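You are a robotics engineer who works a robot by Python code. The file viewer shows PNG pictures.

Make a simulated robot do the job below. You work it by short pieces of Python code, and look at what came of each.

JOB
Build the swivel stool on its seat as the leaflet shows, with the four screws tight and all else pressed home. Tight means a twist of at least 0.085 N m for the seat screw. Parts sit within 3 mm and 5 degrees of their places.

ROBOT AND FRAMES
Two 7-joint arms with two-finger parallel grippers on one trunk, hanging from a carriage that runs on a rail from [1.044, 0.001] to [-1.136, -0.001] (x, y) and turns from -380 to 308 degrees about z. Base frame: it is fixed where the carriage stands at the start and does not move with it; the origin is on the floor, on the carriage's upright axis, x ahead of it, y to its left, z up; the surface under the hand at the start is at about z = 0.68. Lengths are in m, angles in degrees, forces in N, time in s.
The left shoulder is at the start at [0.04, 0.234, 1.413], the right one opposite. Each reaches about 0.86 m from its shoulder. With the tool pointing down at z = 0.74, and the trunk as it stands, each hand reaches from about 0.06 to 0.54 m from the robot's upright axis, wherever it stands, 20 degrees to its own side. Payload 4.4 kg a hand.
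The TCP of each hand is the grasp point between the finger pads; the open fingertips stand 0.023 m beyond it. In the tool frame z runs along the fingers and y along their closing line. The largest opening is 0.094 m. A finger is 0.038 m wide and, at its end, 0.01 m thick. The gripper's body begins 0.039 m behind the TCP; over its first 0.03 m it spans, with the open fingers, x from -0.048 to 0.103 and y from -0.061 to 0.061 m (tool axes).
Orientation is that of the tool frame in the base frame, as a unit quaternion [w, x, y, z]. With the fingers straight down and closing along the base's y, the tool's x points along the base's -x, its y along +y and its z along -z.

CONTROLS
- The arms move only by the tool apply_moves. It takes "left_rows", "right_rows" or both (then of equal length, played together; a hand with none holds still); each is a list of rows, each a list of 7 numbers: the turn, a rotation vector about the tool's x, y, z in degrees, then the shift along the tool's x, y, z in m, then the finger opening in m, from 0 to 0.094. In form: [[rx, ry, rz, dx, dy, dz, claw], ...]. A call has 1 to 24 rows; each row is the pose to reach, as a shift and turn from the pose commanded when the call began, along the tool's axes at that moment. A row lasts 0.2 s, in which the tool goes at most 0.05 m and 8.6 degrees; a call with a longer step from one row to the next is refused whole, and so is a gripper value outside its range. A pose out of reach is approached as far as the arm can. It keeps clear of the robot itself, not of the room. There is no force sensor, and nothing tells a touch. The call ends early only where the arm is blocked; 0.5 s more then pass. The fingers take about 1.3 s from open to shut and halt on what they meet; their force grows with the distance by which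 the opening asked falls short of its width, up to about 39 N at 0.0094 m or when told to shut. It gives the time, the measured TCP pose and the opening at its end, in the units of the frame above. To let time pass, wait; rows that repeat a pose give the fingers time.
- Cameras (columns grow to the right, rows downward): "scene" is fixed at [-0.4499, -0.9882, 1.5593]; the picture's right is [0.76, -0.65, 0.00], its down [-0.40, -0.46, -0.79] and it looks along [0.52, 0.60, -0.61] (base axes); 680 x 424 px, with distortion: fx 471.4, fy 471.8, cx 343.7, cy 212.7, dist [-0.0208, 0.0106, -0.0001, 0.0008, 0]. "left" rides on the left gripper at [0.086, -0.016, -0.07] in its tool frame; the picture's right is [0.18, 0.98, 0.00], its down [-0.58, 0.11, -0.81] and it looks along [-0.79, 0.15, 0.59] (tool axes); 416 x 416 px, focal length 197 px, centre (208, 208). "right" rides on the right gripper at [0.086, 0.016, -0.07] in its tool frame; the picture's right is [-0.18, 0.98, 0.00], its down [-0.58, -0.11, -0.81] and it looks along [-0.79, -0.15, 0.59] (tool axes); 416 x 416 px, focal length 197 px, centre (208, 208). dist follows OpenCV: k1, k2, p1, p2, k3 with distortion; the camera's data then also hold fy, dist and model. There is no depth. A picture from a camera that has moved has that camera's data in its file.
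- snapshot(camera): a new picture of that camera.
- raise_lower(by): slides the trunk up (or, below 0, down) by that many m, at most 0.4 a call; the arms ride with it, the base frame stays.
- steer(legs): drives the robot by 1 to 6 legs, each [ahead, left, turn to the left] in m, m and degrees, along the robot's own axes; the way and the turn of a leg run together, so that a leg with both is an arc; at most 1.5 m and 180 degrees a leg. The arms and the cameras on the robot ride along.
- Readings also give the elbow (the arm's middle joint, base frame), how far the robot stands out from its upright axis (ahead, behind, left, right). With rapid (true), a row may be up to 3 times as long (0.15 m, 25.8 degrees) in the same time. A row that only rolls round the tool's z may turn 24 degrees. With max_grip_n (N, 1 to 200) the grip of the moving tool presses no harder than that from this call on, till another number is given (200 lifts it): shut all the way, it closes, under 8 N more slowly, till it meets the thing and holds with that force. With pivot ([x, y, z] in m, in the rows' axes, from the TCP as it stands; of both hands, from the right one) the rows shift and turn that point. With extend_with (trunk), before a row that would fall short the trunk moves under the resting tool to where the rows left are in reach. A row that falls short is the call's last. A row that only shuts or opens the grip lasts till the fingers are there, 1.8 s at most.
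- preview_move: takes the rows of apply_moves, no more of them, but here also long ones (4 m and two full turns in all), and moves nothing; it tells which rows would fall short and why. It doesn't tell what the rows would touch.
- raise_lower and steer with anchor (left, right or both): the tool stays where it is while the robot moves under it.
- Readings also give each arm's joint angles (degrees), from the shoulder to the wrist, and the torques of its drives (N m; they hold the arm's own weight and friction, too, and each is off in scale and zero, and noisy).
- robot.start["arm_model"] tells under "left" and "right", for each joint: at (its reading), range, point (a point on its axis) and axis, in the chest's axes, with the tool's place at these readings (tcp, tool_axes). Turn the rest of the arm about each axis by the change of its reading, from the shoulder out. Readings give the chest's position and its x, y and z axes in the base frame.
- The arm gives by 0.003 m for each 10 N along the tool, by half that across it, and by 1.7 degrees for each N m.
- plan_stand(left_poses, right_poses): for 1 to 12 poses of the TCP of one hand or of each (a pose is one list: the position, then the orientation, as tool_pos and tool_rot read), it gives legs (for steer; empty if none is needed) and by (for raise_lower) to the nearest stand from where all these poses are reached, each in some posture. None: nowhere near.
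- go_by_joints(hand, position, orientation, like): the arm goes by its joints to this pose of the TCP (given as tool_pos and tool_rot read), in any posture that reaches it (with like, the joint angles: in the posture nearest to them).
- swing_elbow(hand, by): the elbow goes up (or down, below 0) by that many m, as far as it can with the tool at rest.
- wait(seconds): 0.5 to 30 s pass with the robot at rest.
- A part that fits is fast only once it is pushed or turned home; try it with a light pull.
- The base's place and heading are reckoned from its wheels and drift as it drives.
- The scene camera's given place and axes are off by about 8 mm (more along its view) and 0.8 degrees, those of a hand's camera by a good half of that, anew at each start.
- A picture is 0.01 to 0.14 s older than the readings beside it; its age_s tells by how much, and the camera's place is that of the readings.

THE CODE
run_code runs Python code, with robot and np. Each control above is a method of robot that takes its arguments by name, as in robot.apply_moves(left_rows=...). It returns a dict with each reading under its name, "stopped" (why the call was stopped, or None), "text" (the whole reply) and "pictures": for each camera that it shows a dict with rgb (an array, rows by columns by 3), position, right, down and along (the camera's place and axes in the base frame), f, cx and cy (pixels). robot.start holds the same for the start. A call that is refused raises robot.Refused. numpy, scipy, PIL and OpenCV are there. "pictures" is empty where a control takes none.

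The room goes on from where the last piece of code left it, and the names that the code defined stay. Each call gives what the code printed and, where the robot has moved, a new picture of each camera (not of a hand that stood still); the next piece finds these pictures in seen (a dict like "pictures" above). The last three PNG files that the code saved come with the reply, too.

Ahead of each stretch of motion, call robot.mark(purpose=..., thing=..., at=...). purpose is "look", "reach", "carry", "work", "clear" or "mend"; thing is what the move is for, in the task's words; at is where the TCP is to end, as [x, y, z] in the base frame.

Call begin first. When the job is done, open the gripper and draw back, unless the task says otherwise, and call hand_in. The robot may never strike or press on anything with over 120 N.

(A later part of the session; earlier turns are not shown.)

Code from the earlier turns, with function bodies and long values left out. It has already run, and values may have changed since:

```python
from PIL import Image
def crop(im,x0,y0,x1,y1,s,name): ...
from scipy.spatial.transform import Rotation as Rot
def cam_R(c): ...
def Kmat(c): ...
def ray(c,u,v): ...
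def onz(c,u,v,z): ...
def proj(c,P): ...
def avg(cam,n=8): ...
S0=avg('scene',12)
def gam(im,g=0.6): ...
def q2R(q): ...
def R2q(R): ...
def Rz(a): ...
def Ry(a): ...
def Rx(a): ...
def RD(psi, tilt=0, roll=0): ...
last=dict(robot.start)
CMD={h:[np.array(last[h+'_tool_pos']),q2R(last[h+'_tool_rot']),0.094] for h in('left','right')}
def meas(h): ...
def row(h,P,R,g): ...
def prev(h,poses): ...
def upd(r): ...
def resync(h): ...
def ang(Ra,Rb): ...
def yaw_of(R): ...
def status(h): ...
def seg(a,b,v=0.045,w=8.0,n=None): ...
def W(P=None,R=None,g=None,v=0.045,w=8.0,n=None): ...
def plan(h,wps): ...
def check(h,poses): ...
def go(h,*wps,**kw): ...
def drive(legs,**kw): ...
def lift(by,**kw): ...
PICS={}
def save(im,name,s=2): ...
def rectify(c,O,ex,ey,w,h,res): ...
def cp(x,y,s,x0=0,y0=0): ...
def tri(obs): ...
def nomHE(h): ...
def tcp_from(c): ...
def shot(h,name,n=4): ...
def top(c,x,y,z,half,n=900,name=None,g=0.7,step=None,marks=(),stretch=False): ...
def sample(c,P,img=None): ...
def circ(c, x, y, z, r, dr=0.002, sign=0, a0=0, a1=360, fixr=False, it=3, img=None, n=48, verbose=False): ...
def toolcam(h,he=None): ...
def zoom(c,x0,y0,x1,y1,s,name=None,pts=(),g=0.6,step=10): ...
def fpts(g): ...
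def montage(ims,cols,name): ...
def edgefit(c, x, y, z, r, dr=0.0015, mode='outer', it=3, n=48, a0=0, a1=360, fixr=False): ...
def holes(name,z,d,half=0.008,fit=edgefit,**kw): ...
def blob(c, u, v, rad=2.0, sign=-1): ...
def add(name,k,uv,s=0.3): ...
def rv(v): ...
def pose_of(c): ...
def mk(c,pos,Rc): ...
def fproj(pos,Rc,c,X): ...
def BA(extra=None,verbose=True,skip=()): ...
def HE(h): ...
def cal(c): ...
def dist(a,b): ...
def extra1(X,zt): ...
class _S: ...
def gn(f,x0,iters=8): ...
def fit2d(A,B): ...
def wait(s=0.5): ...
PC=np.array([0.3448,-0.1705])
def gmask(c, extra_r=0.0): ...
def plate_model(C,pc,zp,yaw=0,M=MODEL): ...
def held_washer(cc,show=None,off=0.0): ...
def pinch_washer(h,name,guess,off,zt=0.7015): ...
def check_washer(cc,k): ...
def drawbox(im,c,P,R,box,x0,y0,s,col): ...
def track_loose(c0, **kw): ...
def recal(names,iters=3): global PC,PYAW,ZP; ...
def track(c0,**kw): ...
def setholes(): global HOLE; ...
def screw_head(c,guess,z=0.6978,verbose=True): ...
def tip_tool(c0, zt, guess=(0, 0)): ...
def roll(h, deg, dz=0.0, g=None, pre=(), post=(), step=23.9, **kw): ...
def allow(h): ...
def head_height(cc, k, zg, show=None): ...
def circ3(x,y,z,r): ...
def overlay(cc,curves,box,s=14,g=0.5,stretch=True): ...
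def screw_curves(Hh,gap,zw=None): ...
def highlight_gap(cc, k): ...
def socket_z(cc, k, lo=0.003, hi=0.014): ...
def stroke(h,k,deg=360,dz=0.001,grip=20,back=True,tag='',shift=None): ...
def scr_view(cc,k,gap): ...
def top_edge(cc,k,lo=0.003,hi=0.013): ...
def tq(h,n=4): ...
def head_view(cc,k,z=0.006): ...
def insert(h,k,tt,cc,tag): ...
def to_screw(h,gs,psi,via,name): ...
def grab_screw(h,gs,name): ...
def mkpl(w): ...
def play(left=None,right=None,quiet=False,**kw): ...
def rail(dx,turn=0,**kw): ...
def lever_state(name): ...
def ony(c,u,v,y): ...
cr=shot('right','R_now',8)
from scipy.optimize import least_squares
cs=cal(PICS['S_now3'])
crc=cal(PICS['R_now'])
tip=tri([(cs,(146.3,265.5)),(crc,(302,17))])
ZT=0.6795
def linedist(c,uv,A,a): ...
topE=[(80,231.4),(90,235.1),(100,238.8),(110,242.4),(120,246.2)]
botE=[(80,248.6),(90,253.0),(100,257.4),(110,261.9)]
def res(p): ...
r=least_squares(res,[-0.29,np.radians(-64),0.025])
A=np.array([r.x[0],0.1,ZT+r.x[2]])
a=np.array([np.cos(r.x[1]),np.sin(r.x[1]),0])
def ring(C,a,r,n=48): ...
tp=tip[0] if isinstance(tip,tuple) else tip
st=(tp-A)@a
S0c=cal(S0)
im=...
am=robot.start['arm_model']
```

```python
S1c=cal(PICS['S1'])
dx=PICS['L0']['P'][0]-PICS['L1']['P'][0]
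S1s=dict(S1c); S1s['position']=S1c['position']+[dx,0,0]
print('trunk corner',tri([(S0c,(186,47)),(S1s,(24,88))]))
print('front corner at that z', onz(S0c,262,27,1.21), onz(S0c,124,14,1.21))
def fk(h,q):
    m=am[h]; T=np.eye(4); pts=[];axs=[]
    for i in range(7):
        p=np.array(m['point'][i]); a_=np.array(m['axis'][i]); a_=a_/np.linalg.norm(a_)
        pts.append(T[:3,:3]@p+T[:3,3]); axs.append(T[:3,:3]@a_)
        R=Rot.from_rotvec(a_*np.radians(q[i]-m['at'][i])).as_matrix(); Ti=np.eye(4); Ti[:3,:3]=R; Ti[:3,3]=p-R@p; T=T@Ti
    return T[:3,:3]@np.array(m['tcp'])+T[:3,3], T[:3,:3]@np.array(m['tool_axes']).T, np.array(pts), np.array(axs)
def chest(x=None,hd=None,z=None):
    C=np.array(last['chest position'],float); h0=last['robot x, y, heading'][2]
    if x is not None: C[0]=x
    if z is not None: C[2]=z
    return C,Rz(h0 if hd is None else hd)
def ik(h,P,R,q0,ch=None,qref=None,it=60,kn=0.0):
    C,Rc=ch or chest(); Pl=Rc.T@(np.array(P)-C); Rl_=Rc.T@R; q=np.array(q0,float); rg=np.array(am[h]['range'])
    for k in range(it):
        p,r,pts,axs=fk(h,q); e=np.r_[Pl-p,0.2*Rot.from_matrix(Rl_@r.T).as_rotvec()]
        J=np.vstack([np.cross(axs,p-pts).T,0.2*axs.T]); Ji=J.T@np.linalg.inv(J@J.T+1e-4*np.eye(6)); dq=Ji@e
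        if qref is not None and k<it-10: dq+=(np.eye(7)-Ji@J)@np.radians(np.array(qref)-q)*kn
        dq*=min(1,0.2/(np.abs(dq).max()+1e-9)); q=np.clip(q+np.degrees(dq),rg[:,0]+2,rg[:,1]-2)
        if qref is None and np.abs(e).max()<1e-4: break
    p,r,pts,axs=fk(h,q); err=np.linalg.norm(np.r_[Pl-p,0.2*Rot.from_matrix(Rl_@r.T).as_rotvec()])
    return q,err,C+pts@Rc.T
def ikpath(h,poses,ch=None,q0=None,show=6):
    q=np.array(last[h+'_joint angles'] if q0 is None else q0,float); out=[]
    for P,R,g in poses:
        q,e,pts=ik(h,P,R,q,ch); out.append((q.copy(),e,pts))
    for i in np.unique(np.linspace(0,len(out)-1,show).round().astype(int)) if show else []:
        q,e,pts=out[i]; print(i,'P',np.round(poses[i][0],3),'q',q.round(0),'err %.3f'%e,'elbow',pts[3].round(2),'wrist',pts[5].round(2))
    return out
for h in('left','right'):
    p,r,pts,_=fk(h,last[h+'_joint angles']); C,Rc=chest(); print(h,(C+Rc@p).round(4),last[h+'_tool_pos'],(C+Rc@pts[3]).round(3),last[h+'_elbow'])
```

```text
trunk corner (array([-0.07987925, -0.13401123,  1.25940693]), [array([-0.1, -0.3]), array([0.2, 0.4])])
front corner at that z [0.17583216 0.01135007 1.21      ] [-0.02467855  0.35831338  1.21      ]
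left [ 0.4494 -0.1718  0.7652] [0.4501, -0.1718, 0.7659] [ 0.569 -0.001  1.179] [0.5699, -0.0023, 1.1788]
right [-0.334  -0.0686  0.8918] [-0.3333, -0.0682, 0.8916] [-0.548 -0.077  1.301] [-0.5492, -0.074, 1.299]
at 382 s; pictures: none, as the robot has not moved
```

```python
def RH(phi,down=0): return RD(phi+180,-90+down)   # fingers toward heading phi, camera on top, pitched down by `down`
print(RH(0,10).round(2))
def postures(h,P,R,ch,n=40,seed=0):
    rng=np.random.default_rng(seed); rg=np.array(am[h]['range']); out=[]
    for k in range(n):
        q0=rg[:,0]+(rg[:,1]-rg[:,0])*rng.uniform(0.1,0.9,7); q0[0]=rng.uniform(-30,60); q0[1]=rng.uniform(10,90); q0[2]=rng.uniform(-90,30)
        q,e,pts=ik(h,P,R,q0,ch,it=40)
        if e<1e-3: out.append((np.minimum(q-rg[:,0],rg[:,1]-q).min(),q,pts[3]))
    out.sort(key=lambda x:-x[0]); return out
ch=chest(z=1.33)
for name,P in [('stool lo',[0.344,-0.171,0.83]),('stool hi',[0.344,-0.171,1.125]),('cover1',[-0.187,-0.366,0.735]),('cover3',[-0.205,-0.108,0.735])]:
    for phi in(-90,-45,0,45,90):
        o=postures('right',P,RH(phi,5),ch,n=14)
        o=[x for x in o if abs(x[1][2])<110 and x[1][1]>0]
        print(name,phi,len(o),[(x[1].round(0).tolist(),x[2].round(2).tolist()) for x in o[:2]])
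```

```text
[[ 0.17 -0.    0.98]
 [-0.   -1.   -0.  ]
 [ 0.98  0.   -0.17]]
stool lo -90 0 []
stool lo -45 0 []
stool lo 0 0 []
stool lo 45 0 []
stool lo 90 0 []
stool hi -90 0 []
stool hi -45 0 []
stool hi 0 0 []
stool hi 45 0 []
stool hi 90 0 []
cover1 -90 9 [([-14.0, 26.0, -40.0, 75.0, -105.0, -55.0, -41.0], [-0.34, -0.05, 0.99]), ([6.0, 36.0, -79.0, 75.0, -78.0, -78.0, -42.0], [-0.37, -0.15, 1.01])]
cover1 -45 7 [([11.0, 45.0, -84.0, 68.0, -122.0, -58.0, -11.0], [-0.42, -0.18, 1.05]), ([7.0, 44.0, -76.0, 68.0, -129.0, -55.0, -9.0], [-0.42, -0.16, 1.04])]
cover1 0 9 [([9.0, 36.0, -51.0, 47.0, -26.0, 76.0, -143.0], [-0.37, -0.18, 1.02]), ([1.0, 24.0, -12.0, 47.0, 119.0, -87.0, 48.0], [-0.33, -0.14, 0.99])]
cover1 45 0 []
cover1 90 0 []
cover3 -90 9 [([-27.0, 31.0, -64.0, 74.0, 75.0, 88.0, 143.0], [-0.38, 0.03, 1.03]), ([-45.0, 13.0, -21.0, 74.0, -142.0, -65.0, -22.0], [-0.3, 0.14, 1.05])]
cover3 -45 9 [([-15.0, 44.0, -83.0, 73.0, -128.0, -75.0, -27.0], [-0.44, -0.05, 1.05]), ([-4.0, 44.0, -101.0, 73.0, -117.0, -82.0, -32.0], [-0.43, -0.09, 1.04])]
cover3 0 10 [([-34.0, 27.0, -11.0, 71.0, 125.0, -80.0, 34.0], [-0.38, 0.05, 1.03]), ([-35.0, 20.0, 1.0, 71.0, 113.0, -88.0, 38.0], [-0.34, 0.07, 1.02])]
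cover3 45 7 [([-1.0, 45.0, -68.0, 69.0, 128.0, -80.0, 30.0], [-0.43, -0.13, 1.04]), ([-16.0, 35.0, -33.0, 69.0, 105.0, -95.0, 38.0], [-0.4, -0.05, 1.02])]
cover3 90 7 [([21.0, 37.0, -97.0, 70.0, -71.0, 92.0, -145.0], [-0.37, -0.22, 1.03]), ([5.0, 35.0, -66.0, 70.0, 90.0, -107.0, 37.0], [-0.37, -0.15, 1.01])]
at 382 s; pictures: none, as the robot has not moved
```

```python
print(onz(S0c,262,27,1.26), onz(S0c,124,14,1.26))
def boxdist(p,lo,hi): return np.linalg.norm(np.maximum(0,np.maximum(lo-p,p-hi)),axis=-1)
def selfclear(h,q):
    p,r,pts,_=fk(h,q); S=[]
    for a_,b_,rr in[(pts[2]+(pts[3]-pts[2])*0.3,pts[3],0.05),(pts[3],pts[5],0.045),(pts[5],p-r[:,2]*0.06,0.05)]:
        for t in np.linspace(0,1,5): S.append((a_+(b_-a_)*t,rr))
    S.append((p+r@[0.10,0,-0.075],0.03))
    return min(boxdist(s,np.array([-0.11,-0.14,-0.155]),np.array([0.11,0.14,0.5]))-rr for s,rr in S)
def bestpost(h,P,R,ch,q0):
    rg=np.array(am[h]['range']); best=None
    for d3 in(-45,0,45):
        q=np.array(q0,float); q[2]+=d3
        q,e,pts=ik(h,P,R,q,ch,it=30)
        if e<1e-3:
            m=min(np.minimum(q-rg[:,0],rg[:,1]-q).min(),selfclear(h,q)*500)
            if best is None or m>best[0]: best=(m,q,pts[3])
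    return best
import time; t0=time.time()
for bx,bz in[(0.15,1.28),(0.22,1.30),(0.30,1.33)]:
    ch=chest(x=bx,z=bz); print('== base',bx,bz)
    for fam,q0 in[('neg',[10,40,-60,80,-110,-60,-40]),('pos',[10,40,-50,80,110,-80,40])]:
        for name,P in [('lo',[0.344,-0.171,0.83]),('hi',[0.344,-0.171,1.125]),('c1',[-0.187,-0.366,0.738]),('c3',[-0.205,-0.108,0.738])]:
            s=''
            for phi in((-170,-150,-130,-90,-60,-40,-20) if fam=='neg' else (-40,-20,0,20,45)):
                if name in('lo','hi') and phi<-100: continue
                b=bestpost('right',P,RH(phi,8),ch,q0)
                s+=' %d:%s'%(phi,'--' if b is None else '%.0f(J5 %.0f,J7 %.0f)'%(b[0],b[1][4],b[1][6]))
            print(fam,name,s)
print(time.time()-t0)
```

```text
[ 0.08739224 -0.13419305  1.26      ] [-0.08383302  0.16209479  1.26      ]
== base 0.15 1.28
neg lo  -90:2(J5 -91,J7 -83) -60:24(J5 -84,J7 -90) -40:32(J5 -78,J7 -92) -20:37(J5 -73,J7 -91)
neg hi  -90:-- -60:-25(J5 -68,J7 -143) -40:-25(J5 -45,J7 -144) -20:-20(J5 -18,J7 -155)
neg c1  -170:21(J5 -85,J7 -70) -150:28(J5 -84,J7 -69) -130:38(J5 -85,J7 -64) -90:52(J5 -86,J7 -40) -60:52(J5 -112,J7 -15) -40:40(J5 -119,J7 -5) -20:27(J5 -137,J7 6)
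neg c3  -170:20(J5 -85,J7 -52) -150:18(J5 -91,J7 -47) -130:16(J5 -80,J7 -40) -90:26(J5 -99,J7 -33) -60:33(J5 -118,J7 -26) -40:31(J5 -133,J7 -20) -20:28(J5 -135,J7 -22)
pos lo  -40:23(J5 77,J7 89) -20:33(J5 121,J7 54) 0:40(J5 117,J7 79) 20:39(J5 110,J7 87) 45:33(J5 114,J7 83)
pos hi  -40:-25(J5 138,J7 47) -20:-20(J5 158,J7 66) 0:2(J5 21,J7 170) 20:10(J5 51,J7 155) 45:21(J5 87,J7 144)
pos c1  -40:34(J5 130,J7 58) -20:36(J5 128,J7 56) 0:23(J5 124,J7 52) 20:15(J5 133,J7 40) 45:4(J5 135,J7 25)
pos c3  -40:16(J5 138,J7 39) -20:18(J5 132,J7 38) 0:23(J5 126,J7 37) 20:23(J5 141,J7 24) 45:27(J5 124,J7 28)
== base 0.22 1.3
neg lo  -90:19(J5 -90,J7 -82) -60:35(J5 -86,J7 -85) -40:42(J5 -83,J7 -84) -20:42(J5 -96,J7 -79)
neg hi  -90:-25(J5 -96,J7 -134) -60:-25(J5 -70,J7 -141) -40:-- -20:--
neg c1  -170:27(J5 -80,J7 -66) -150:34(J5 -81,J7 -63) -130:43(J5 -84,J7 -56) -90:52(J5 -89,J7 -26) -60:46(J5 -118,J7 -2) -40:38(J5 -121,J7 6) -20:28(J5 -136,J7 14)
neg c3  -170:24(J5 -80,J7 -48) -150:19(J5 -87,J7 -41) -130:19(J5 -75,J7 -30) -90:25(J5 -98,J7 -21) -60:27(J5 -119,J7 -14) -40:27(J5 -134,J7 -10) -20:22(J5 -134,J7 -15)
pos lo  -40:14(J5 138,J7 17) -20:35(J5 103,J7 66) 0:42(J5 95,J7 83) 20:47(J5 117,J7 76) 45:42(J5 117,J7 77)
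pos hi  -40:-- -20:-- 0:-- 20:-- 45:12(J5 88,J7 139)
pos c1  -40:30(J5 134,J7 53) -20:26(J5 130,J7 48) 0:11(J5 140,J7 34) 20:-- 45:--
pos c3  -40:22(J5 140,J7 36) -20:22(J5 134,J7 33) 0:15(J5 126,J7 29) 20:22(J5 140,J7 16) 45:25(J5 139,J7 10)
== base 0.3 1.33
neg lo  -90:29(J5 -102,J7 -75) -60:45(J5 -90,J7 -76) -40:44(J5 -104,J7 -70) -20:42(J5 -114,J7 -55)
neg hi  -90:-12(J5 -97,J7 -130) -60:-- -40:-- -20:--
neg c1  -170:34(J5 -77,J7 -58) -150:41(J5 -79,J7 -53) -130:46(J5 -86,J7 -42) -90:51(J5 -96,J7 -8) -60:37(J5 -124,J7 16) -40:-- -20:--
neg c3  -170:27(J5 -75,J7 -41) -150:23(J5 -61,J7 -25) -130:25(J5 -72,J7 -18) -90:24(J5 -123,J7 1) -60:19(J5 -145,J7 11) -40:7(J5 -134,J7 12) -20:--
pos lo  -40:20(J5 127,J7 31) -20:36(J5 119,J7 50) 0:44(J5 112,J7 65) 20:47(J5 108,J7 72) 45:47(J5 106,J7 74)
pos hi  -40:-- -20:-- 0:-- 20:-- 45:6(J5 100,J7 128)
pos c1  -40:-- -20:-- 0:-- 20:-- 45:--
pos c3  -40:8(J5 137,J7 24) -20:-- 0:-- 20:-- 45:--
9.537776708602905
at 382 s; pictures: none, as the robot has not moved
```

```python
def scan(h,bx,bz,hd,fams,phis):
    ch=chest(x=bx,z=bz,hd=hd); print('== base',bx,bz,hd)
    for fam,q0 in fams:
        for name,P in [('lo',[0.344,-0.171,0.83]),('hi',[0.344,-0.171,1.125]),('c1',[-0.187,-0.366,0.738]),('c3',[-0.205,-0.108,0.738])]:
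            s=''
            for phi in phis[fam][name[0]=='c']:
                b=bestpost(h,P,RH(phi,8),ch,q0)
                s+=' %d:%s'%(phi,'--' if b is None else '%.0f(%.0f,%.0f,%.0f)'%(b[0],b[1][3],b[1][4],b[1][6]))
            print(fam,name,s)
fams=[('neg',[10,40,-60,80,-110,-60,-60])]
phis={'neg':[(-60,-40,-20,0,20),(-170,-150,-130,-90,-60,-30)]}
for bx,bz,hd in[(0.15,1.38,-80),(0.22,1.38,-80),(0.10,1.38,-60),(0.05,1.38,-45),(0.3,1.45,-80)]: scan('right',bx,bz,hd,fams,phis)
```

```text
== base 0.15 1.38 -80
neg lo  -60:16(64,-91,-68) -40:27(72,-91,-67) -20:32(76,-109,-55) 0:33(75,-120,-32) 20:22(70,-133,-5)
neg hi  -60:2(119,-73,-126) -40:7(126,-53,-130) -20:14(130,-34,-128) 0:15(129,-9,-141) 20:19(125,-122,-43)
neg c1  -170:23(44,-84,-47) -150:30(54,-69,-45) -130:38(59,-74,-42) -90:52(58,-112,-20) -60:45(48,-119,-1) -30:20(22,-122,16)
neg c3  -170:22(67,-83,-36) -150:29(66,-91,-32) -130:30(64,-100,-26) -90:32(56,-122,-14) -60:28(49,-119,-12) -30:24(41,-140,-7)
== base 0.22 1.38 -80
neg lo  -60:30(75,-91,-69) -40:37(81,-93,-66) -20:42(84,-113,-52) 0:38(83,-126,-30) 20:23(79,-140,-6)
neg hi  -60:-4(130,-74,-126) -40:1(136,-55,-128) -20:5(139,-27,-148) 0:6(138,-14,-137) 20:11(133,-116,-44)
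neg c1  -170:28(45,-82,-47) -150:35(53,-66,-42) -130:42(57,-72,-36) -90:50(52,-97,-12) -60:31(33,-103,9) -30:--
neg c3  -170:28(66,-80,-35) -150:31(65,-89,-28) -130:29(61,-99,-20) -90:33(48,-123,-4) -60:21(33,-120,1) -30:--
== base 0.1 1.38 -60
neg lo  -60:9(58,-86,-67) -40:24(68,-86,-69) -20:32(74,-89,-64) 0:36(76,-111,-46) 20:35(73,-125,-19)
neg hi  -60:12(114,-78,-122) -40:14(123,-61,-125) -20:15(129,-39,-147) 0:14(130,-18,-142) 20:16(128,-8,-130)
neg c1  -170:22(56,-77,-46) -150:27(61,-81,-46) -130:33(65,-87,-41) -90:39(63,-104,-24) -60:40(55,-124,-6) -30:33(41,-127,3)
neg c3  -170:9(65,-76,-28) -150:17(62,-85,-24) -130:25(58,-94,-20) -90:26(49,-115,-13) -60:25(41,-132,-10) -30:20(37,-127,-15)
== base 0.05 1.38 -45
neg lo  -60:5(53,-81,-65) -40:21(65,-82,-68) -20:31(72,-83,-66) 0:37(75,-90,-55) 20:40(74,-118,-28)
neg hi  -60:10(111,-78,-119) -40:23(120,-64,-122) -20:17(127,-48,-133) 0:14(130,-25,-140) 20:16(128,-11,-131)
neg c1  -170:19(60,-71,-44) -150:23(64,-76,-43) -130:28(66,-82,-39) -90:33(64,-99,-25) -60:35(57,-117,-12) -30:29(46,-116,-5)
neg c3  -170:8(63,-58,-18) -150:9(58,-64,-16) -130:10(53,-89,-16) -90:18(41,-109,-11) -60:18(34,-125,-10) -30:20(31,-143,-12)
== base 0.3 1.45 -80
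neg lo  -60:35(64,-95,-53) -40:41(68,-116,-45) -20:37(70,-127,-32) 0:25(69,-124,-23) 20:11(65,-153,1)
neg hi  -60:15(129,-90,-112) -40:10(134,-69,-116) -20:8(136,-46,-128) 0:10(134,-116,-58) 20:14(130,-135,-14)
neg c1  -170:-- -150:-- -130:-- -90:-- -60:-- -30:--
neg c3  -170:18(20,-83,-9) -150:-- -130:-- -90:-- -60:-- -30:--
at 382 s; pictures: none, as the robot has not moved
```

```python
fams=[('pos',[10,40,-50,80,110,-80,40])]
phis={'pos':[(0,15,30,45,60),(-45,-30,-15,0,15)]}
for bx,bz,hd in[(0.035,1.33,-80),(0.08,1.33,-80),(0.12,1.33,-80),(0.12,1.36,-85),(0.035,1.33,-65),(0.0,1.33,-55)]: scan('right',bx,bz,hd,fams,phis)
```

```text
== base 0.035 1.33 -80
pos lo  0:12(69,118,61) 15:12(66,116,70) 30:7(58,117,71) 45:-3(47,118,68) 60:--
pos hi  0:3(116,18,165) 15:5(113,42,153) 30:16(107,70,156) 45:18(100,99,129) 60:14(90,113,115)
pos c1  -45:34(72,125,51) -30:40(66,124,53) -15:43(60,121,53) 0:32(52,118,51) 15:27(43,131,42)
pos c3  -45:20(76,134,32) -30:22(75,129,34) -15:25(75,125,35) 0:30(74,120,37) 15:31(74,114,38)
== base 0.08 1.33 -80
pos lo  0:24(78,119,63) 15:24(74,117,71) 30:20(68,116,73) 45:11(59,117,71) 60:1(47,118,67)
pos hi  0:7(124,23,154) 15:15(121,43,155) 30:17(115,66,146) 45:25(108,98,131) 60:21(99,112,117)
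pos c1  -45:36(68,128,51) -30:38(62,126,52) -15:38(55,123,51) 0:26(46,119,48) 15:21(36,132,38)
pos c3  -45:21(73,136,33) -30:23(71,131,33) -15:26(70,127,34) 0:30(69,122,35) 15:27(69,116,35)
== base 0.12 1.33 -80
pos lo  0:31(84,121,62) 15:32(81,118,71) 30:29(75,117,74) 45:22(68,117,73) 60:13(57,118,69)
pos hi  0:12(131,25,155) 15:17(127,45,155) 30:22(122,67,147) 45:29(115,98,133) 60:27(107,113,119)
pos c1  -45:34(64,130,50) -30:36(57,128,50) -15:33(49,125,48) 0:24(39,140,39) 15:14(24,131,33)
pos c3  -45:22(68,138,33) -30:24(66,133,33) -15:27(65,128,33) 0:26(64,123,32) 15:24(64,140,22)
== base 0.12 1.36 -85
pos lo  0:27(74,123,56) 15:26(71,119,65) 30:21(64,118,67) 45:12(55,118,66) 60:-1(41,117,61)
pos hi  0:18(126,31,149) 15:22(122,51,148) 30:26(116,77,146) 45:28(109,101,124) 60:23(101,113,113)
pos c1  -45:36(52,128,46) -30:39(42,125,45) -15:26(28,120,40) 0:-- 15:--
pos c3  -45:29(60,135,32) -30:32(57,131,31) -15:28(55,125,31) 0:23(54,119,30) 15:29(53,134,23)
== base 0.035 1.33 -65
pos lo  0:20(76,126,52) 15:26(74,124,65) 30:24(69,122,70) 45:19(61,122,70) 60:10(50,122,67)
pos hi  0:5(123,159,87) 15:13(121,33,159) 30:18(116,56,154) 45:31(110,93,141) 60:28(101,112,120)
pos c1  -45:30(74,134,45) -30:32(69,132,47) -15:34(64,130,47) 0:34(58,126,46) 15:25(52,122,44)
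pos c3  -45:16(71,141,24) -30:17(71,136,26) -15:18(71,131,27) 0:20(71,126,28) 15:24(72,120,30)
== base 0.0 1.33 -55
pos lo  0:16(75,130,45) 15:26(74,129,59) 30:27(69,127,67) 45:23(62,126,68) 60:17(51,126,66)
pos hi  0:5(122,159,83) 15:10(120,27,162) 30:15(116,51,147) 45:29(110,77,143) 60:34(102,113,121)
pos c1  -45:24(76,138,41) -30:28(72,136,43) -15:31(68,133,44) 0:34(64,130,44) 15:30(59,126,43)
pos c3  -45:5(69,145,19) -30:15(69,139,21) -15:15(70,134,22) 0:16(71,128,24) 15:19(73,122,26)
at 382 s; pictures: none, as the robot has not moved
```

```python
def emu(P,R,ch):
    C,Rc=ch; C0,R0_=chest(); M=R0_@Rc.T
    return C0+M@(np.array(P,float)-C),M@R
def emucheck(h,poses,ch):
    return robot.preview_move(**{h+'_rows':[row(h,*emu(P,R,ch),0.05) for P,R in poses]})['text']
ch=chest(x=0.12,z=1.33)
Rg=RD(-66.5); Re=RH(10)
def sl(Ra,Rb,t): return Ra@Rot.from_rotvec(Rot.from_matrix(Ra.T@Rb).as_rotvec()*t).as_matrix()
G=np.array([-0.326,0.173,0.706])
path=[(G+[0,0,0.09],Rg),(G,Rg),(G+[0,0,0.06],Rg),([-0.31,0.10,0.88],sl(Rg,Re,0.2)),([-0.26,-0.02,0.96],sl(Rg,Re,0.45)),([-0.15,-0.15,0.99],sl(Rg,Re,0.7)),([0.05,-0.21,0.99],sl(Rg,Re,0.92)),([0.22,-0.195,0.985],Re),([0.344,-0.171,0.975],Re),([0.344,-0.171,0.91],Re)]
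print(emucheck('right',path,ch))
dense=[]; cur=(path[0][0],path[0][1],0.05)
for P,R in path[1:]: dense+=seg(cur,(P,R,0.05)); cur=(P,R,0.05)
o=ikpath('right',dense,ch,show=10); print(len(dense))
for P,R in path: print('tip',(np.array(P)+R@[-0.185,0,0]).round(2),'end',(np.array(P)+R@[0.135,0,0]).round(2))
path2=[([0.26,-0.185,0.92],Re),([-0.1,-0.25,0.88],RH(-5,5)),([-0.26,-0.35,0.80],RH(-15,8)),([-0.187,-0.366,0.738],RH(-15,8)),([-0.15,-0.35,0.85],RH(-15,8)),([0.1,-0.3,1.05],RH(10,8)),([0.344,-0.171,1.125],RH(28,8)),([0.344,-0.171,0.83],RH(28,8))]
print(emucheck('right',path[:2]+path[3:9]+path2,ch))
```

```text
every row is in reach
0 P [-0.326  0.173  0.751] q [-64.  54. -46.  91. -56. -29. 102.] err 0.000 elbow [-0.43  0.07  1.21] wrist [-0.33  0.17  0.91]
3 P [-0.326  0.173  0.766] q [-64.  57. -49.  94. -56. -32. 104.] err 0.000 elbow [-0.43  0.06  1.21] wrist [-0.33  0.17  0.93]
7 P [-0.31  0.1   0.88] q [-64.  85. -54. 120. -35. -23. 117.] err 0.000 elbow [-0.48 -0.1   1.29] wrist [-0.34  0.06  1.03]
10 P [-0.28   0.028  0.928] q [-62.  99. -49. 129. -14.  -5. 119.] err 0.000 elbow [-0.47 -0.18  1.33] wrist [-0.34 -0.04  1.06]
14 P [-0.216 -0.072  0.972] q [-64. 110. -32. 132. -14.  20. 152.] err 0.000 elbow [-0.44 -0.25  1.36] wrist [-0.32 -0.15  1.07]
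17 P [-0.15 -0.15  0.99] q [-64. 110. -10. 130.  -6.  34. 170.] err 0.049 elbow [-0.43 -0.26  1.36] wrist [-0.27 -0.26  1.07]
21 P [ 0.01  -0.198  0.99 ] q [-64. 145.   5. 136.  68.  52. 128.] err 0.195 elbow [-0.26 -0.4   1.44] wrist [-0.13 -0.34  1.14]
24 P [ 0.135 -0.202  0.988] q [-64. 145.  20. 141.  90.  63. 116.] err 0.303 elbow [-0.26 -0.41  1.44] wrist [-0.07 -0.33  1.18]
28 P [ 0.303 -0.179  0.978] q [-64. 145.  35. 142. 109.  85.  97.] err 0.513 elbow [-0.25 -0.41  1.45] wrist [-0.02 -0.34  1.23]
31 P [ 0.344 -0.171  0.91 ] q [-64. 145.  34. 142. 101. 100.  76.] err 0.654 elbow [-0.25 -0.41  1.45] wrist [-0.02 -0.34  1.22]
32
tip [-0.25  0.    0.8 ] end [-0.38  0.3   0.8 ]
tip [-0.25  0.    0.71] end [-0.38  0.3   0.71]
tip [-0.25  0.    0.77] end [-0.38  0.3   0.77]
tip [-0.28 -0.08  0.83] end [-0.33  0.23  0.91]
tip [-0.27 -0.17  0.85] end [-0.25  0.09  1.04]
tip [-0.18 -0.24  0.83] end [-0.13 -0.09  1.11]
tip [ 0.04 -0.23  0.81] end [ 0.06 -0.19  1.12]
tip [ 0.22 -0.2   0.8 ] end [ 0.22 -0.2   1.12]
tip [ 0.34 -0.17  0.79] end [ 0.34 -0.17  1.11]
tip [ 0.34 -0.17  0.73] end [ 0.34 -0.17  1.04]
every row is in reach
at 382 s; pictures: scene
```

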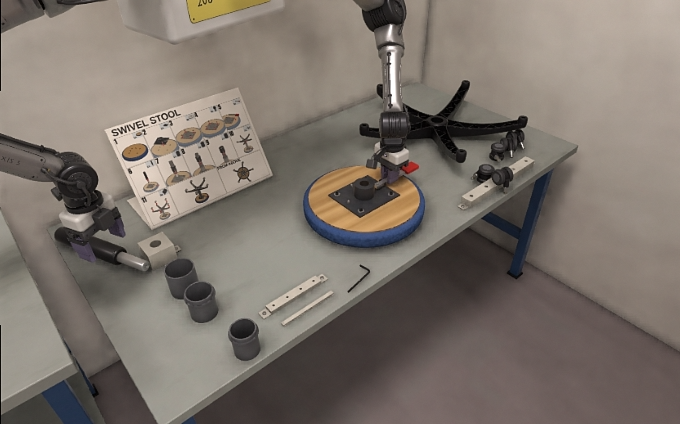

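```python
PL=CMD['left'][0].copy()
robot.mark(purpose='clear',thing='lever',at=[PL[0],PL[1],0.91])
go('left',W(g=0.035,n=1),quiet=True)
pl=plan('left',[W(PL+[0,0,0.04],n=2),W([PL[0]-0.07,PL[1]+0.03,0.93],RD(-20),n=4)])
pr=plan('right',[W([-0.411,0.173,0.875],Rg,0.075,n=6)])
print(check('left',pl),check('right',pr))
robot.mark(purpose='reach',thing='gas lift',at=[-0.326,0.173,0.80])
if play(left=pl,right=pr):
    rail(0.085); lift(-0.073)
    cr=shot('right','G0',8); cl=shot('left','L58',8)
    zoom(cr,0,0,416,300,3,'a.png',step=50); zoom(cl,0,0,416,300,3,'b.png',step=50)
```

```text
every row is in reach every row is in reach
left t 384.3 P [ 0.3808 -0.1419  0.9293] err mm [ 1.1  0.1 -0.7] rot err [-0.07  0.25 -0.15] g 0.0348
   q [10.8, 69.2, -72.1, 128.0, 30.7, -64.3, 128.9] tau [5.5, 10.68, 5.94, 4.18, 0.1, 0.23, 0.0] elbow [0.6161, 0.0219, 1.2534]
right t 384.3 P [-0.4121  0.173   0.8737] err mm [-1.1  0.  -1.3] rot err [-0.03  0.16  0.33] g 0.075
   q [-51.1, 64.9, -72.0, 98.9, -55.6, -43.1, 113.9] tau [-10.69, 7.76, -5.02, 1.83, 0.1, -0.06, -0.1] elbow [-0.5345, 0.002, 1.2874]
t: 385.9
left_tool_pos: [0.465, -0.1403, 0.9283]
left_tool_rot: [-0.003, 0.175, 0.985, -0.001]
left_gripper_width: 0.0348
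left_joint angles: [10.8, 69.2, -72.1, 127.8, 30.8, -64.2, 128.8]
left_joint torques: [5.71, 11.91, 6.35, 4.61, 0.03, 0.09, -0.01]
left_elbow: [0.7008, 0.0185, 1.2577]
right_tool_pos: [-0.3273, 0.1747, 0.8735]
right_tool_rot: [-0.002, 0.549, 0.836, -0.002]
right_gripper_width: 0.075
right_joint angles: [-51.0, 64.9, -71.9, 98.9, -55.4, -43.1, 113.7]
right_joint torques: [-11.24, 8.2, -5.24, 2.02, -0.02, -0.11, -0.03]
right_elbow: [-0.447, 0.0027, 1.2835]
trunk travel left (down, up): [-0.548, 0.222]
robot x, y, heading: [0.1247, 0.0033, -80.3]
stands out: [0.275, 0.363, 0.647, 0.636]
chest position: [0.1209, 0.0004, 1.4122]
chest axes: [[0.1691, -0.9856, 0.0], [0.9856, 0.1691, -0.0002], [0.0002, 0.0001, 1.0]]
t: 387.4
left_tool_pos: [0.4661, -0.1404, 0.8563]
left_tool_rot: [-0.003, 0.174, 0.985, -0.001]
left_gripper_width: 0.0348
left_joint angles: [10.7, 69.0, -72.2, 127.5, 30.6, -64.0, 128.8]
left_joint torques: [5.04, 11.21, 5.46, 4.15, 0.02, 0.21, -0.05]
left_elbow: [0.7004, 0.0198, 1.1842]
right_tool_pos: [-0.3268, 0.1744, 0.8013]
right_tool_rot: [-0.002, 0.549, 0.836, -0.002]
right_gripper_width: 0.075
right_joint angles: [-50.7, 64.6, -72.0, 98.4, -55.4, -42.8, 113.8]
right_joint torques: [-10.87, 8.06, -5.18, 1.69, 0.06, -0.03, -0.06]
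right_elbow: [-0.4482, 0.0036, 1.2149]
trunk travel left (down, up): [-0.475, 0.295]
robot x, y, heading: [0.1251, 0.0033, -80.3]
stands out: [0.275, 0.363, 0.647, 0.634]
chest position: [0.1205, 0.0007, 1.3411]
chest axes: [[0.1691, -0.9856, 0.0], [0.9856, 0.1691, 0.0], [0.0, 0.0, 1.0]]
G0 cam-derived TCP - cmd [ 0.4 -0.   1.1] [ 0.16 -0.12  0.17]
L58 cam-derived TCP - cmd [-1.3  1.3  0.2] [0.01 0.01 0.1 ]
at 387 s; pictures: scene, right, left, a.png, b.png
```

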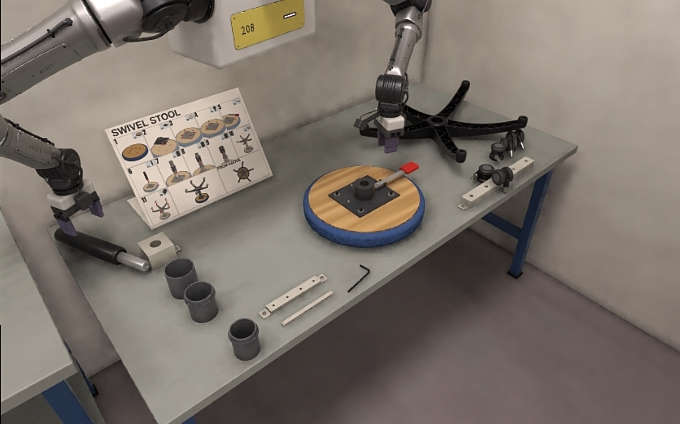

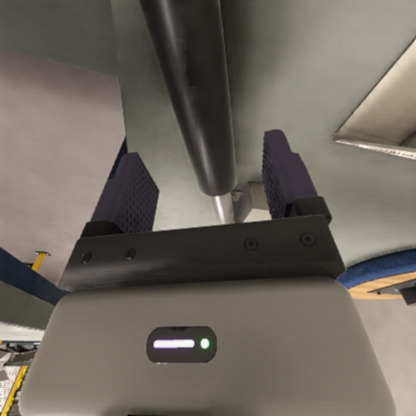

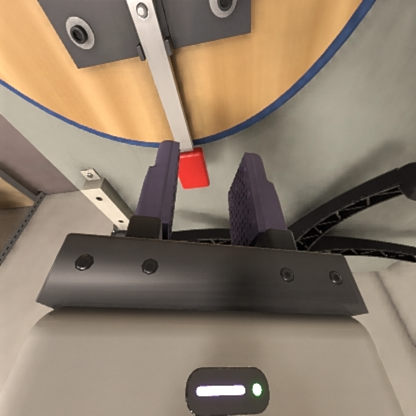

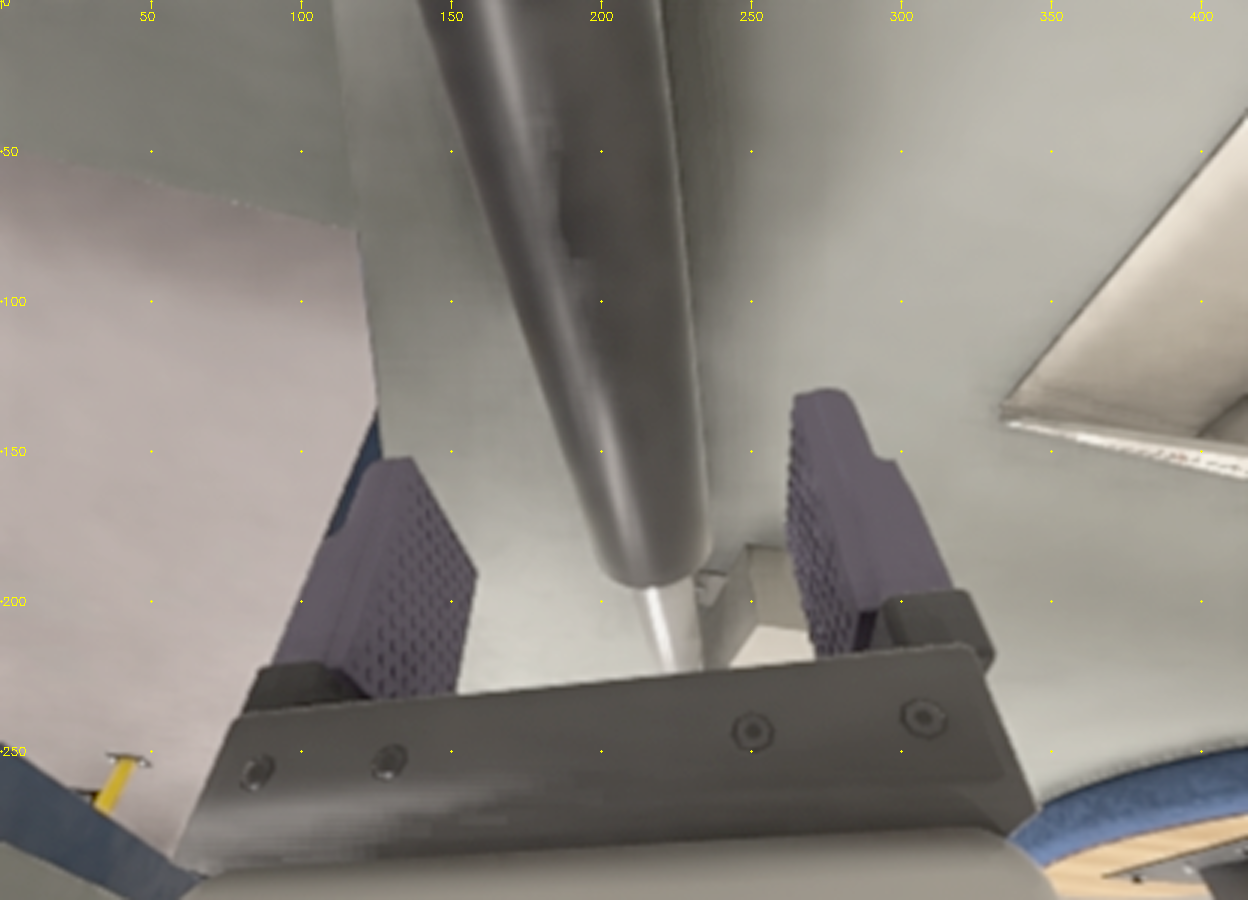

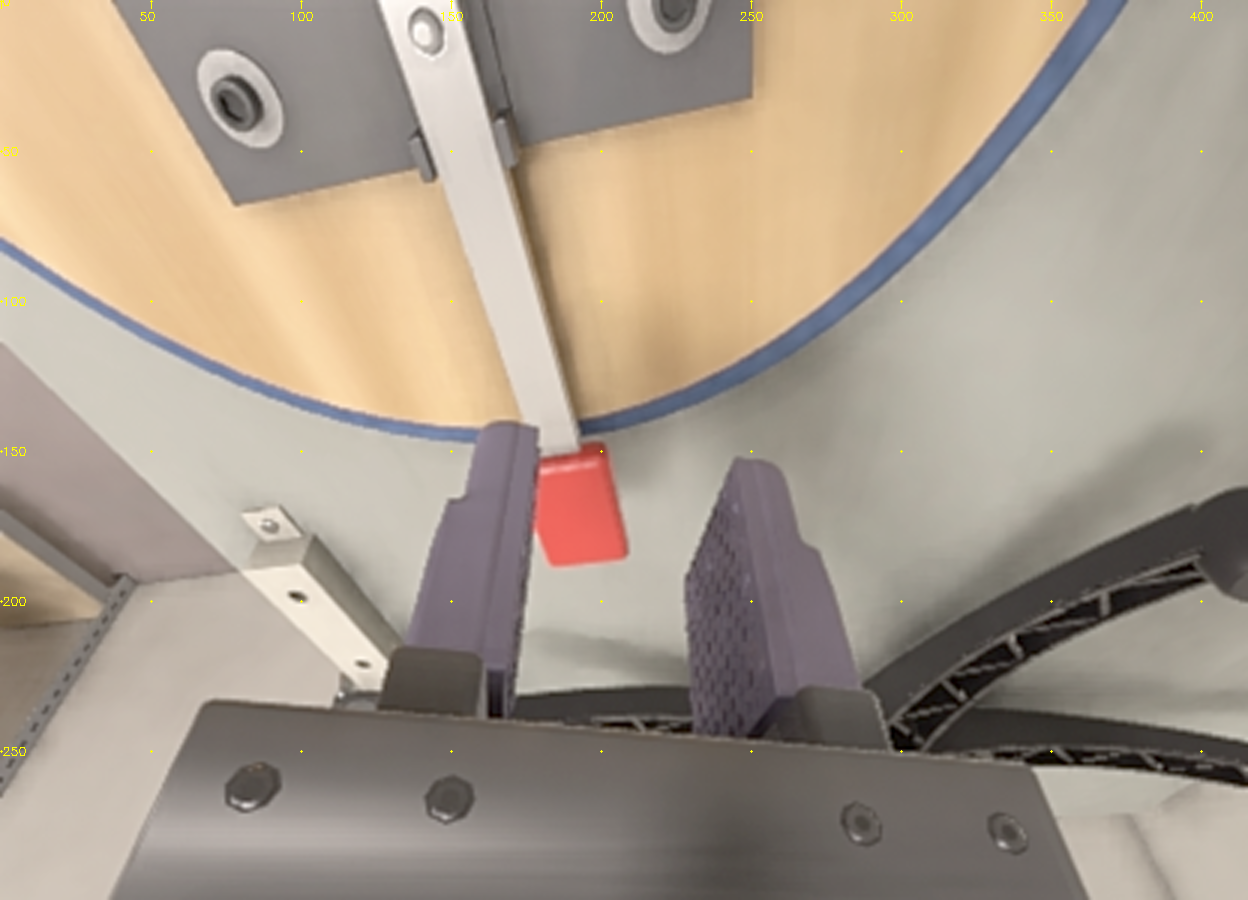

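```python
from scipy.ndimage import map_coordinates, gaussian_filter1d
def grey(c): return (np.clip(c['rgb'].astype(float),1,255)/255)**1.0@np.array([0.33,0.34,0.33])
def sil(c,A,a,r,ss,side):
    out=[]
    for s in ss:
        C=A+a*s; v=c['position']-C; v=v-(v@a)*a; d=np.linalg.norm(v); e1=v/d; e2=np.cross(a,e1)
        k=r/d; out.append(C+r*(k*e1+side*np.sqrt(1-k*k)*e2))
    return np.array(out)
def siledges(c,A,a,r,ss,side,w=5,sign=0,ch=None):
    X=sil(c,A,a,r,ss,side); X2=sil(c,A,a,r*1.05,ss,side); u=proj(c,X); u2=proj(c,X2); tt=proj(c,X+a*0.001)-u
    tt/=np.linalg.norm(tt,axis=1)[:,None]; n=np.c_[-tt[:,1],tt[:,0]]; n*=np.sign(((u2-u)*n).sum(1))[:,None]
    I=grey(c) if ch is None else c['rgb'].astype(float)@np.array(ch)/255; ts=np.arange(-w,w+0.01,0.1); out=[]
    for p,nn,t_ in zip(u,n,tt):
        if not(3<p[0]<I.shape[1]-3 and 2<p[1]<I.shape[0]-3): continue
        pr=np.mean([map_coordinates(I,[p[1]+ts*nn[1]+k*t_[1],p[0]+ts*nn[0]+k*t_[0]],order=3,mode='nearest') for k in(-1,0,1)],0)
        g=gaussian_filter1d(pr,5,order=1); g=np.abs(g) if sign==0 else g*sign; i=g.argmax()
        if 0<i<len(ts)-1: out.append(p+ts[i]*nn)
    return np.array(out).reshape(-1,2)
def raydist(c,uvs,A,a):
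    d=np.array([ray(c,*u) for u in uvs]); n=np.cross(d,a); n/=np.linalg.norm(n,axis=1)[:,None]; return np.abs(n@(A-c['position']))
cg=cal(PICS['G0'])
E=np.array([(139,0),(158,65),(180,132),(197,178),(221,0),(227,65),(232,130),(236,170)],float)
def resg(p,E):
    A=np.array([p[0],0.173,ZT+p[2]]); a=np.array([np.cos(p[1]),np.sin(p[1]),0]); return raydist(cg,E,A,a)-p[2]
p=least_squares(resg,[-0.326,np.radians(-66.5),0.0235],args=(E,)).x
for it in range(2):
    A=np.array([p[0],0.173,ZT+p[2]]); a=np.array([np.cos(p[1]),np.sin(p[1]),0]); ss=np.arange(-0.06,0.075,0.005)
    E=np.vstack([siledges(cg,A,a,p[2],ss,s_,sign=1) for s_ in(-1,1)])
    r=least_squares(resg,p,args=(E,),loss='soft_l1',f_scale=0.0003); p=r.x; print(p,np.degrees(p[1]),len(E),r.fun.std()*1000)
A=np.array([p[0],0.173,ZT+p[2]]); a=np.array([np.cos(p[1]),np.sin(p[1]),0]); RG=p[2]
Image.fromarray(overlay(cg,[ring(A+a*s,a,RG) for s in(0,0.08,0.09)]+[sil(cg,A,a,0.014,np.arange(0.09,0.19,0.003),s_) for s_ in(-1,1)],(120,60,280,240),6)).save('a.png')
Image.fromarray(overlay(S0c,[ring(A+a*s,a,rr) for s,rr in[(0.19,0.003),(0.185,0.0125),(0.09,0.014),(0.09,RG),(-0.08,RG),(-0.13,0.021)]],(30,200,170,290),9)).save('b.png')
print('tip rel',(tp-A)@a, tp-A-((tp-A)@a)*a)
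```

```text
[-0.3297292  -1.16230033  0.0236041 ] -66.59490322584345 54 0.2456231778953049
[-0.32973686 -1.16244141  0.0236104 ] -66.60298646248332 54 0.2446277895861569
tip rel 0.18998874901884316 [0.00008845 0.00003827 0.00749156]
at 387 s; pictures: a.png, b.png
```

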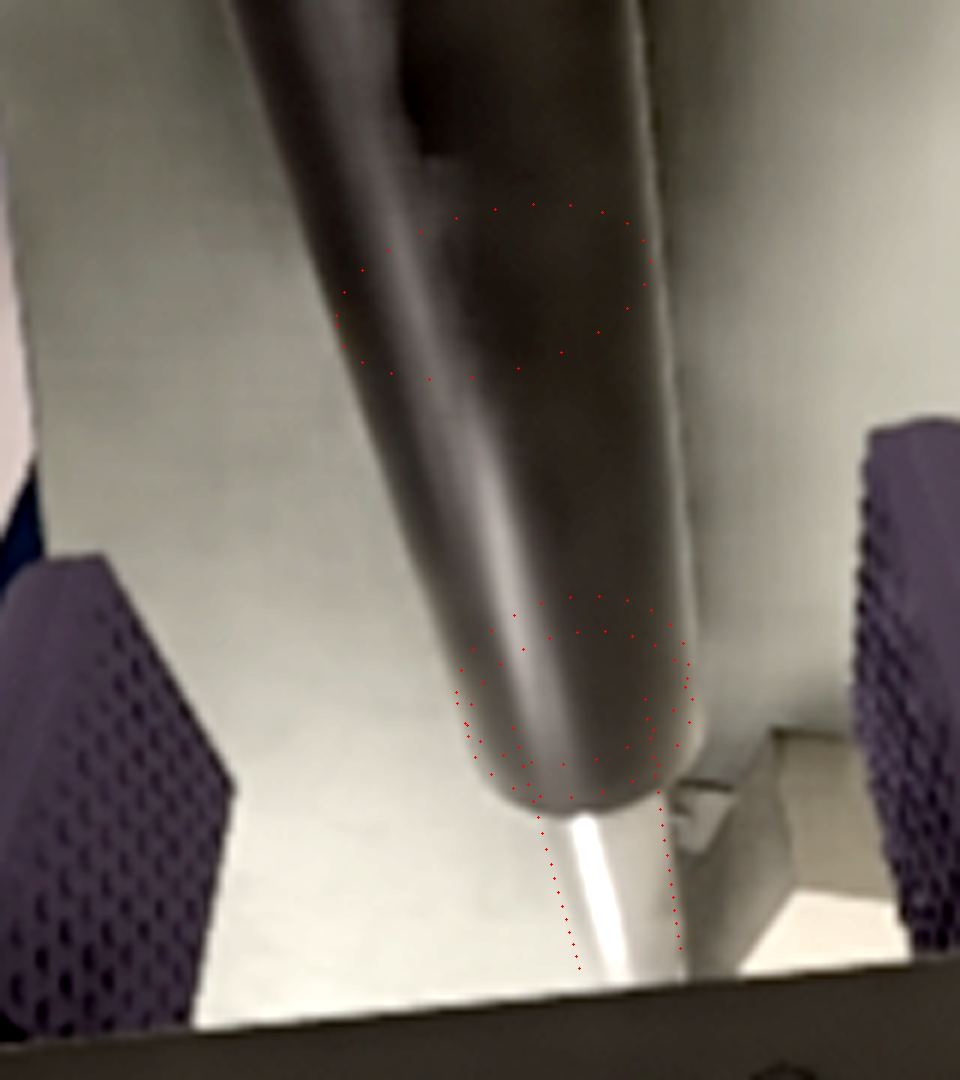

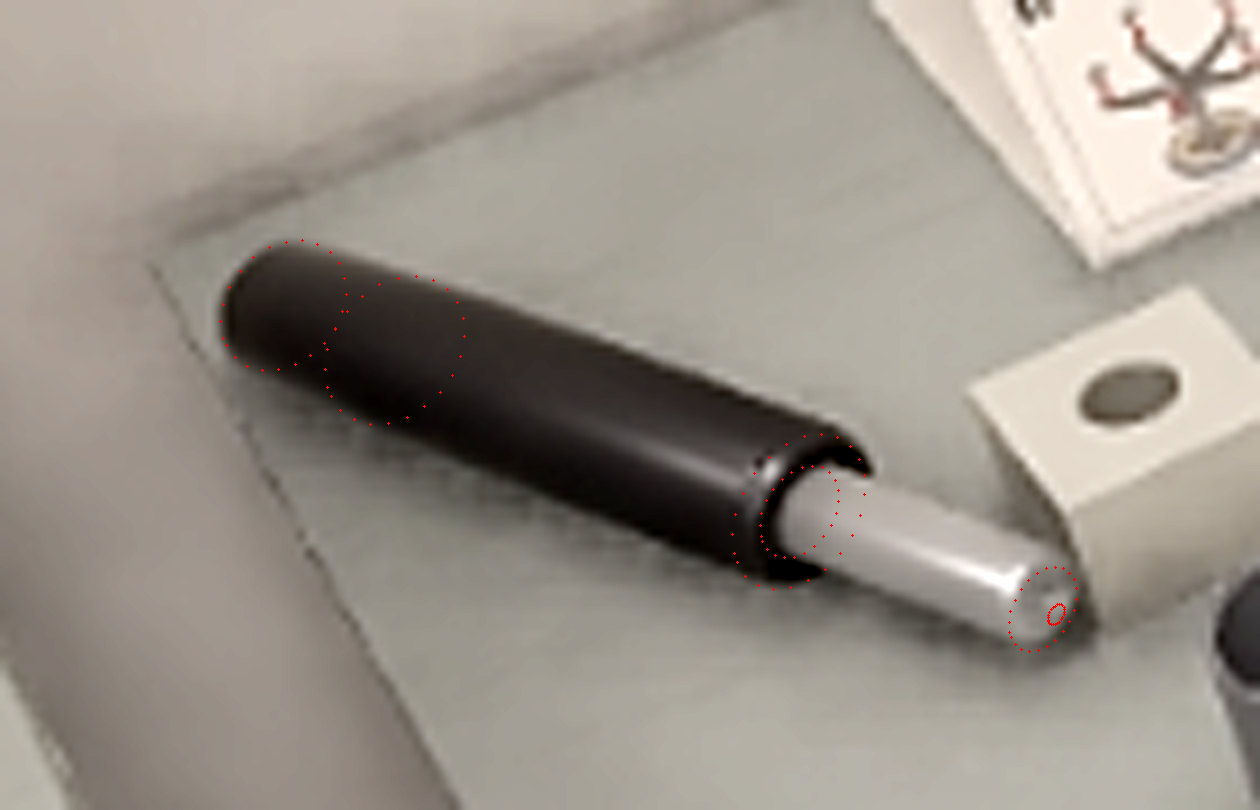

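```python
G=A+a*0.010; G[2]=0.7065; Rg=RD(-66.6)
robot.mark(purpose='reach',thing='gas lift',at=list(G))
pr=plan('right',[W(G+[0,0,0.03],Rg,0.068,n=2),W(G,n=2)]); t=check('right',pr); print(t)
if t.startswith('every') and play(right=pr,max_grip_n=200):
    cg=cal(shot('right','G1',8))
    for it in range(2):
        A=np.array([p[0],0.173,ZT+p[2]]); a=np.array([np.cos(p[1]),np.sin(p[1]),0]); ss=np.arange(-0.06,-0.012,0.003)
        E=np.vstack([siledges(cg,A,a,p[2],ss,s_,w=7,sign=1) for s_ in(-1,1)])
        r=least_squares(resg,p,args=(E,),loss='soft_l1',f_scale=0.0003); p=r.x; print(p,np.degrees(p[1]),len(E),r.fun.std()*1000)
    Pm,Rm=pose_of(PICS['G1']); print('axis in tool',Rm.T@(A-Pm),Rm.T@a)
    zoom(PICS['G1'],60,0,360,260,3,'a.png',pts=E,step=50)
```

```text
every row is in reach
right t 388.7 P [-0.325   0.1654  0.7066] err mm [0.8 1.6 0.1] rot err [0.   0.   0.27] g 0.0678
   q [-43.0, 54.2, -70.2, 81.2, -55.8, -32.2, 114.5] tau [-12.07, 9.15, -4.17, 1.56, 0.09, -0.14, -0.1] elbow [-0.4131, 0.0293, 1.1517]
G1 cam-derived TCP - cmd [1.4 0.7 0.8] [ 0.19 -0.17  0.19]
[-0.32873735 -1.16194951  0.02375734] -66.57480291565552 32 0.8842099988409602
[-0.32851617 -1.15725878  0.023726  ] -66.3060438146213 32 0.12184487751487505
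axis in tool [ 0.00899248 -0.00051544  0.00368498] [-0.99999304 -0.00360315 -0.00097205]
at 389 s; pictures: scene, right, a.png
```

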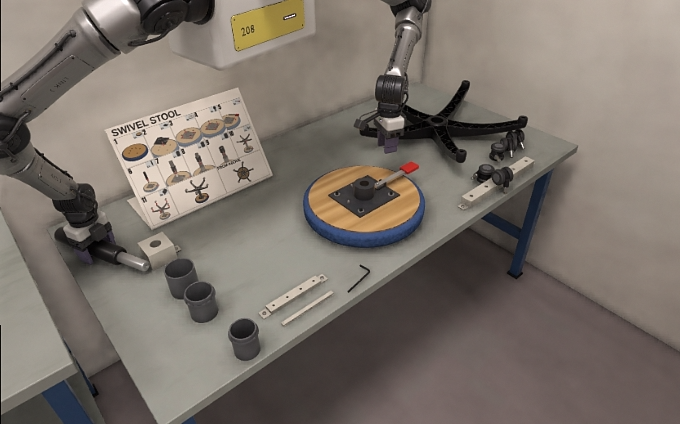

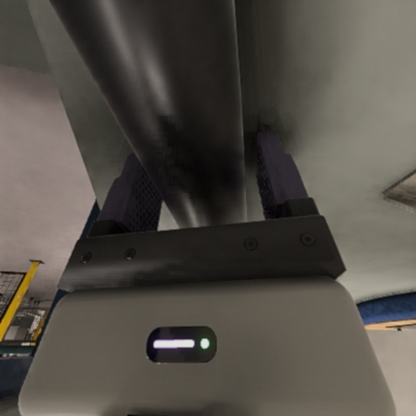

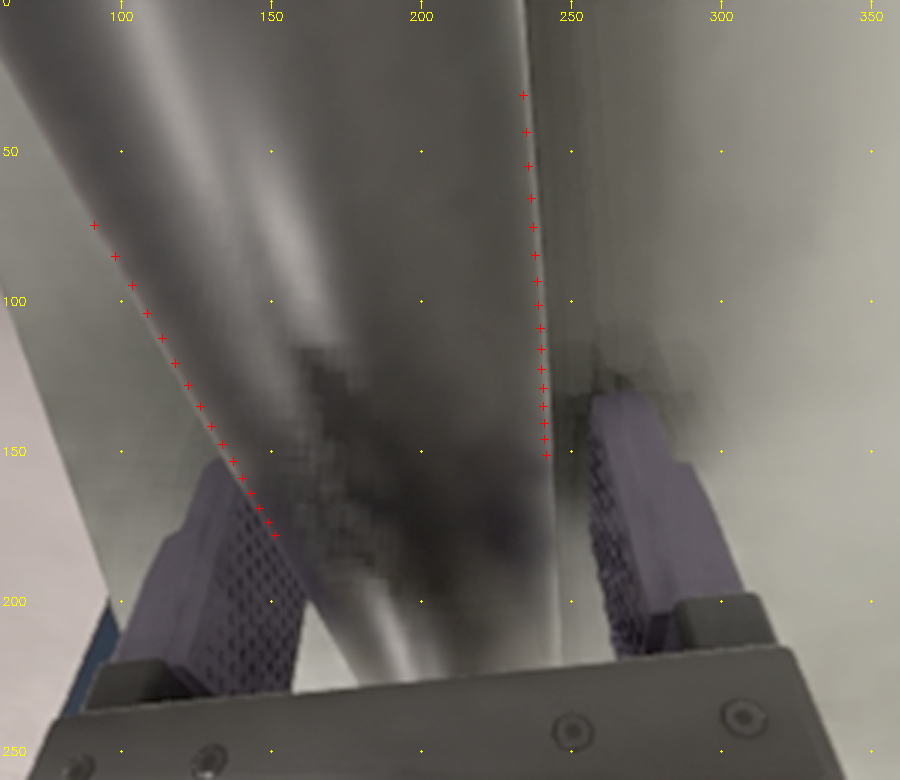

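```python
robot.mark(purpose='carry',thing='gas lift',at=[PC[0],PC[1],0.97])
go('right',W(g=0.0,n=1),quiet=True)
shot('right','G2',8)
go('right',W(G+[0,0,0.015],n=1),W(G+[0.004,-0.01,0.06],n=1))
shot('right','G3',8)
def lift_in_hand(name,rad=0.0245):
    c=dict(PICS[name]); c.update(toolcam('right',HE('right'))); q=np.array([0,0.003,0,0.])
    def ax(q): 
        a=np.array([1,q[2],q[3]]); return np.array([0,q[0],q[1]]),a/np.linalg.norm(a)
    for it in range(3):
        A,a=ax(q); ss=np.arange(0.022,0.07,0.002)
        E=np.vstack([siledges(c,A,a,rad,ss,s_,w=5,sign=0) for s_ in(-1,1)])
        r=least_squares(lambda q:raydist(c,E,*ax(q))-rad,q,loss='soft_l1',f_scale=0.0002); q=r.x
    print(name,'y,z mm',(q[:2]*1000).round(2),'angles',np.degrees(q[2:]).round(2),len(E),(r.fun.std()*1000).round(2)); return E
E2=lift_in_hand('G2');E3=lift_in_hand('G3')
a_=zoom(PICS['G2'],40,0,300,240,3,None,pts=E2,step=50); b_=zoom(PICS['G3'],40,0,300,240,3,None,pts=E3,step=50)
Image.fromarray(np.hstack([np.array(a_),np.array(b_)])).save('a.png')
```

```text
G2 cam-derived TCP - cmd [1.4 0.5 0.8] [ 0.21 -0.18  0.19]
right t 391.2 P [-0.323   0.1534  0.7656] err mm [-1.2 -0.4 -0.9] rot err [ 0.03 -0.16  0.27] g 0.0476
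   q [-47.4, 62.3, -70.0, 95.0, -51.7, -38.2, 110.4] tau [-13.51, 10.01, -5.97, 3.18, -0.02, -0.11, -0.04] elbow [-0.4395, 0.0069, 1.1938]
G3 cam-derived TCP - cmd [-0.6 -1.  -0.7] [ 0.12 -0.16  0.11]
G2 y,z mm [0.45 2.65] angles [-0.75  2.82] 50 0.22
G3 y,z mm [-0.05  4.24] angles [-1.72  3.37] 50 0.74
at 391 s; pictures: scene, right, a.png
```

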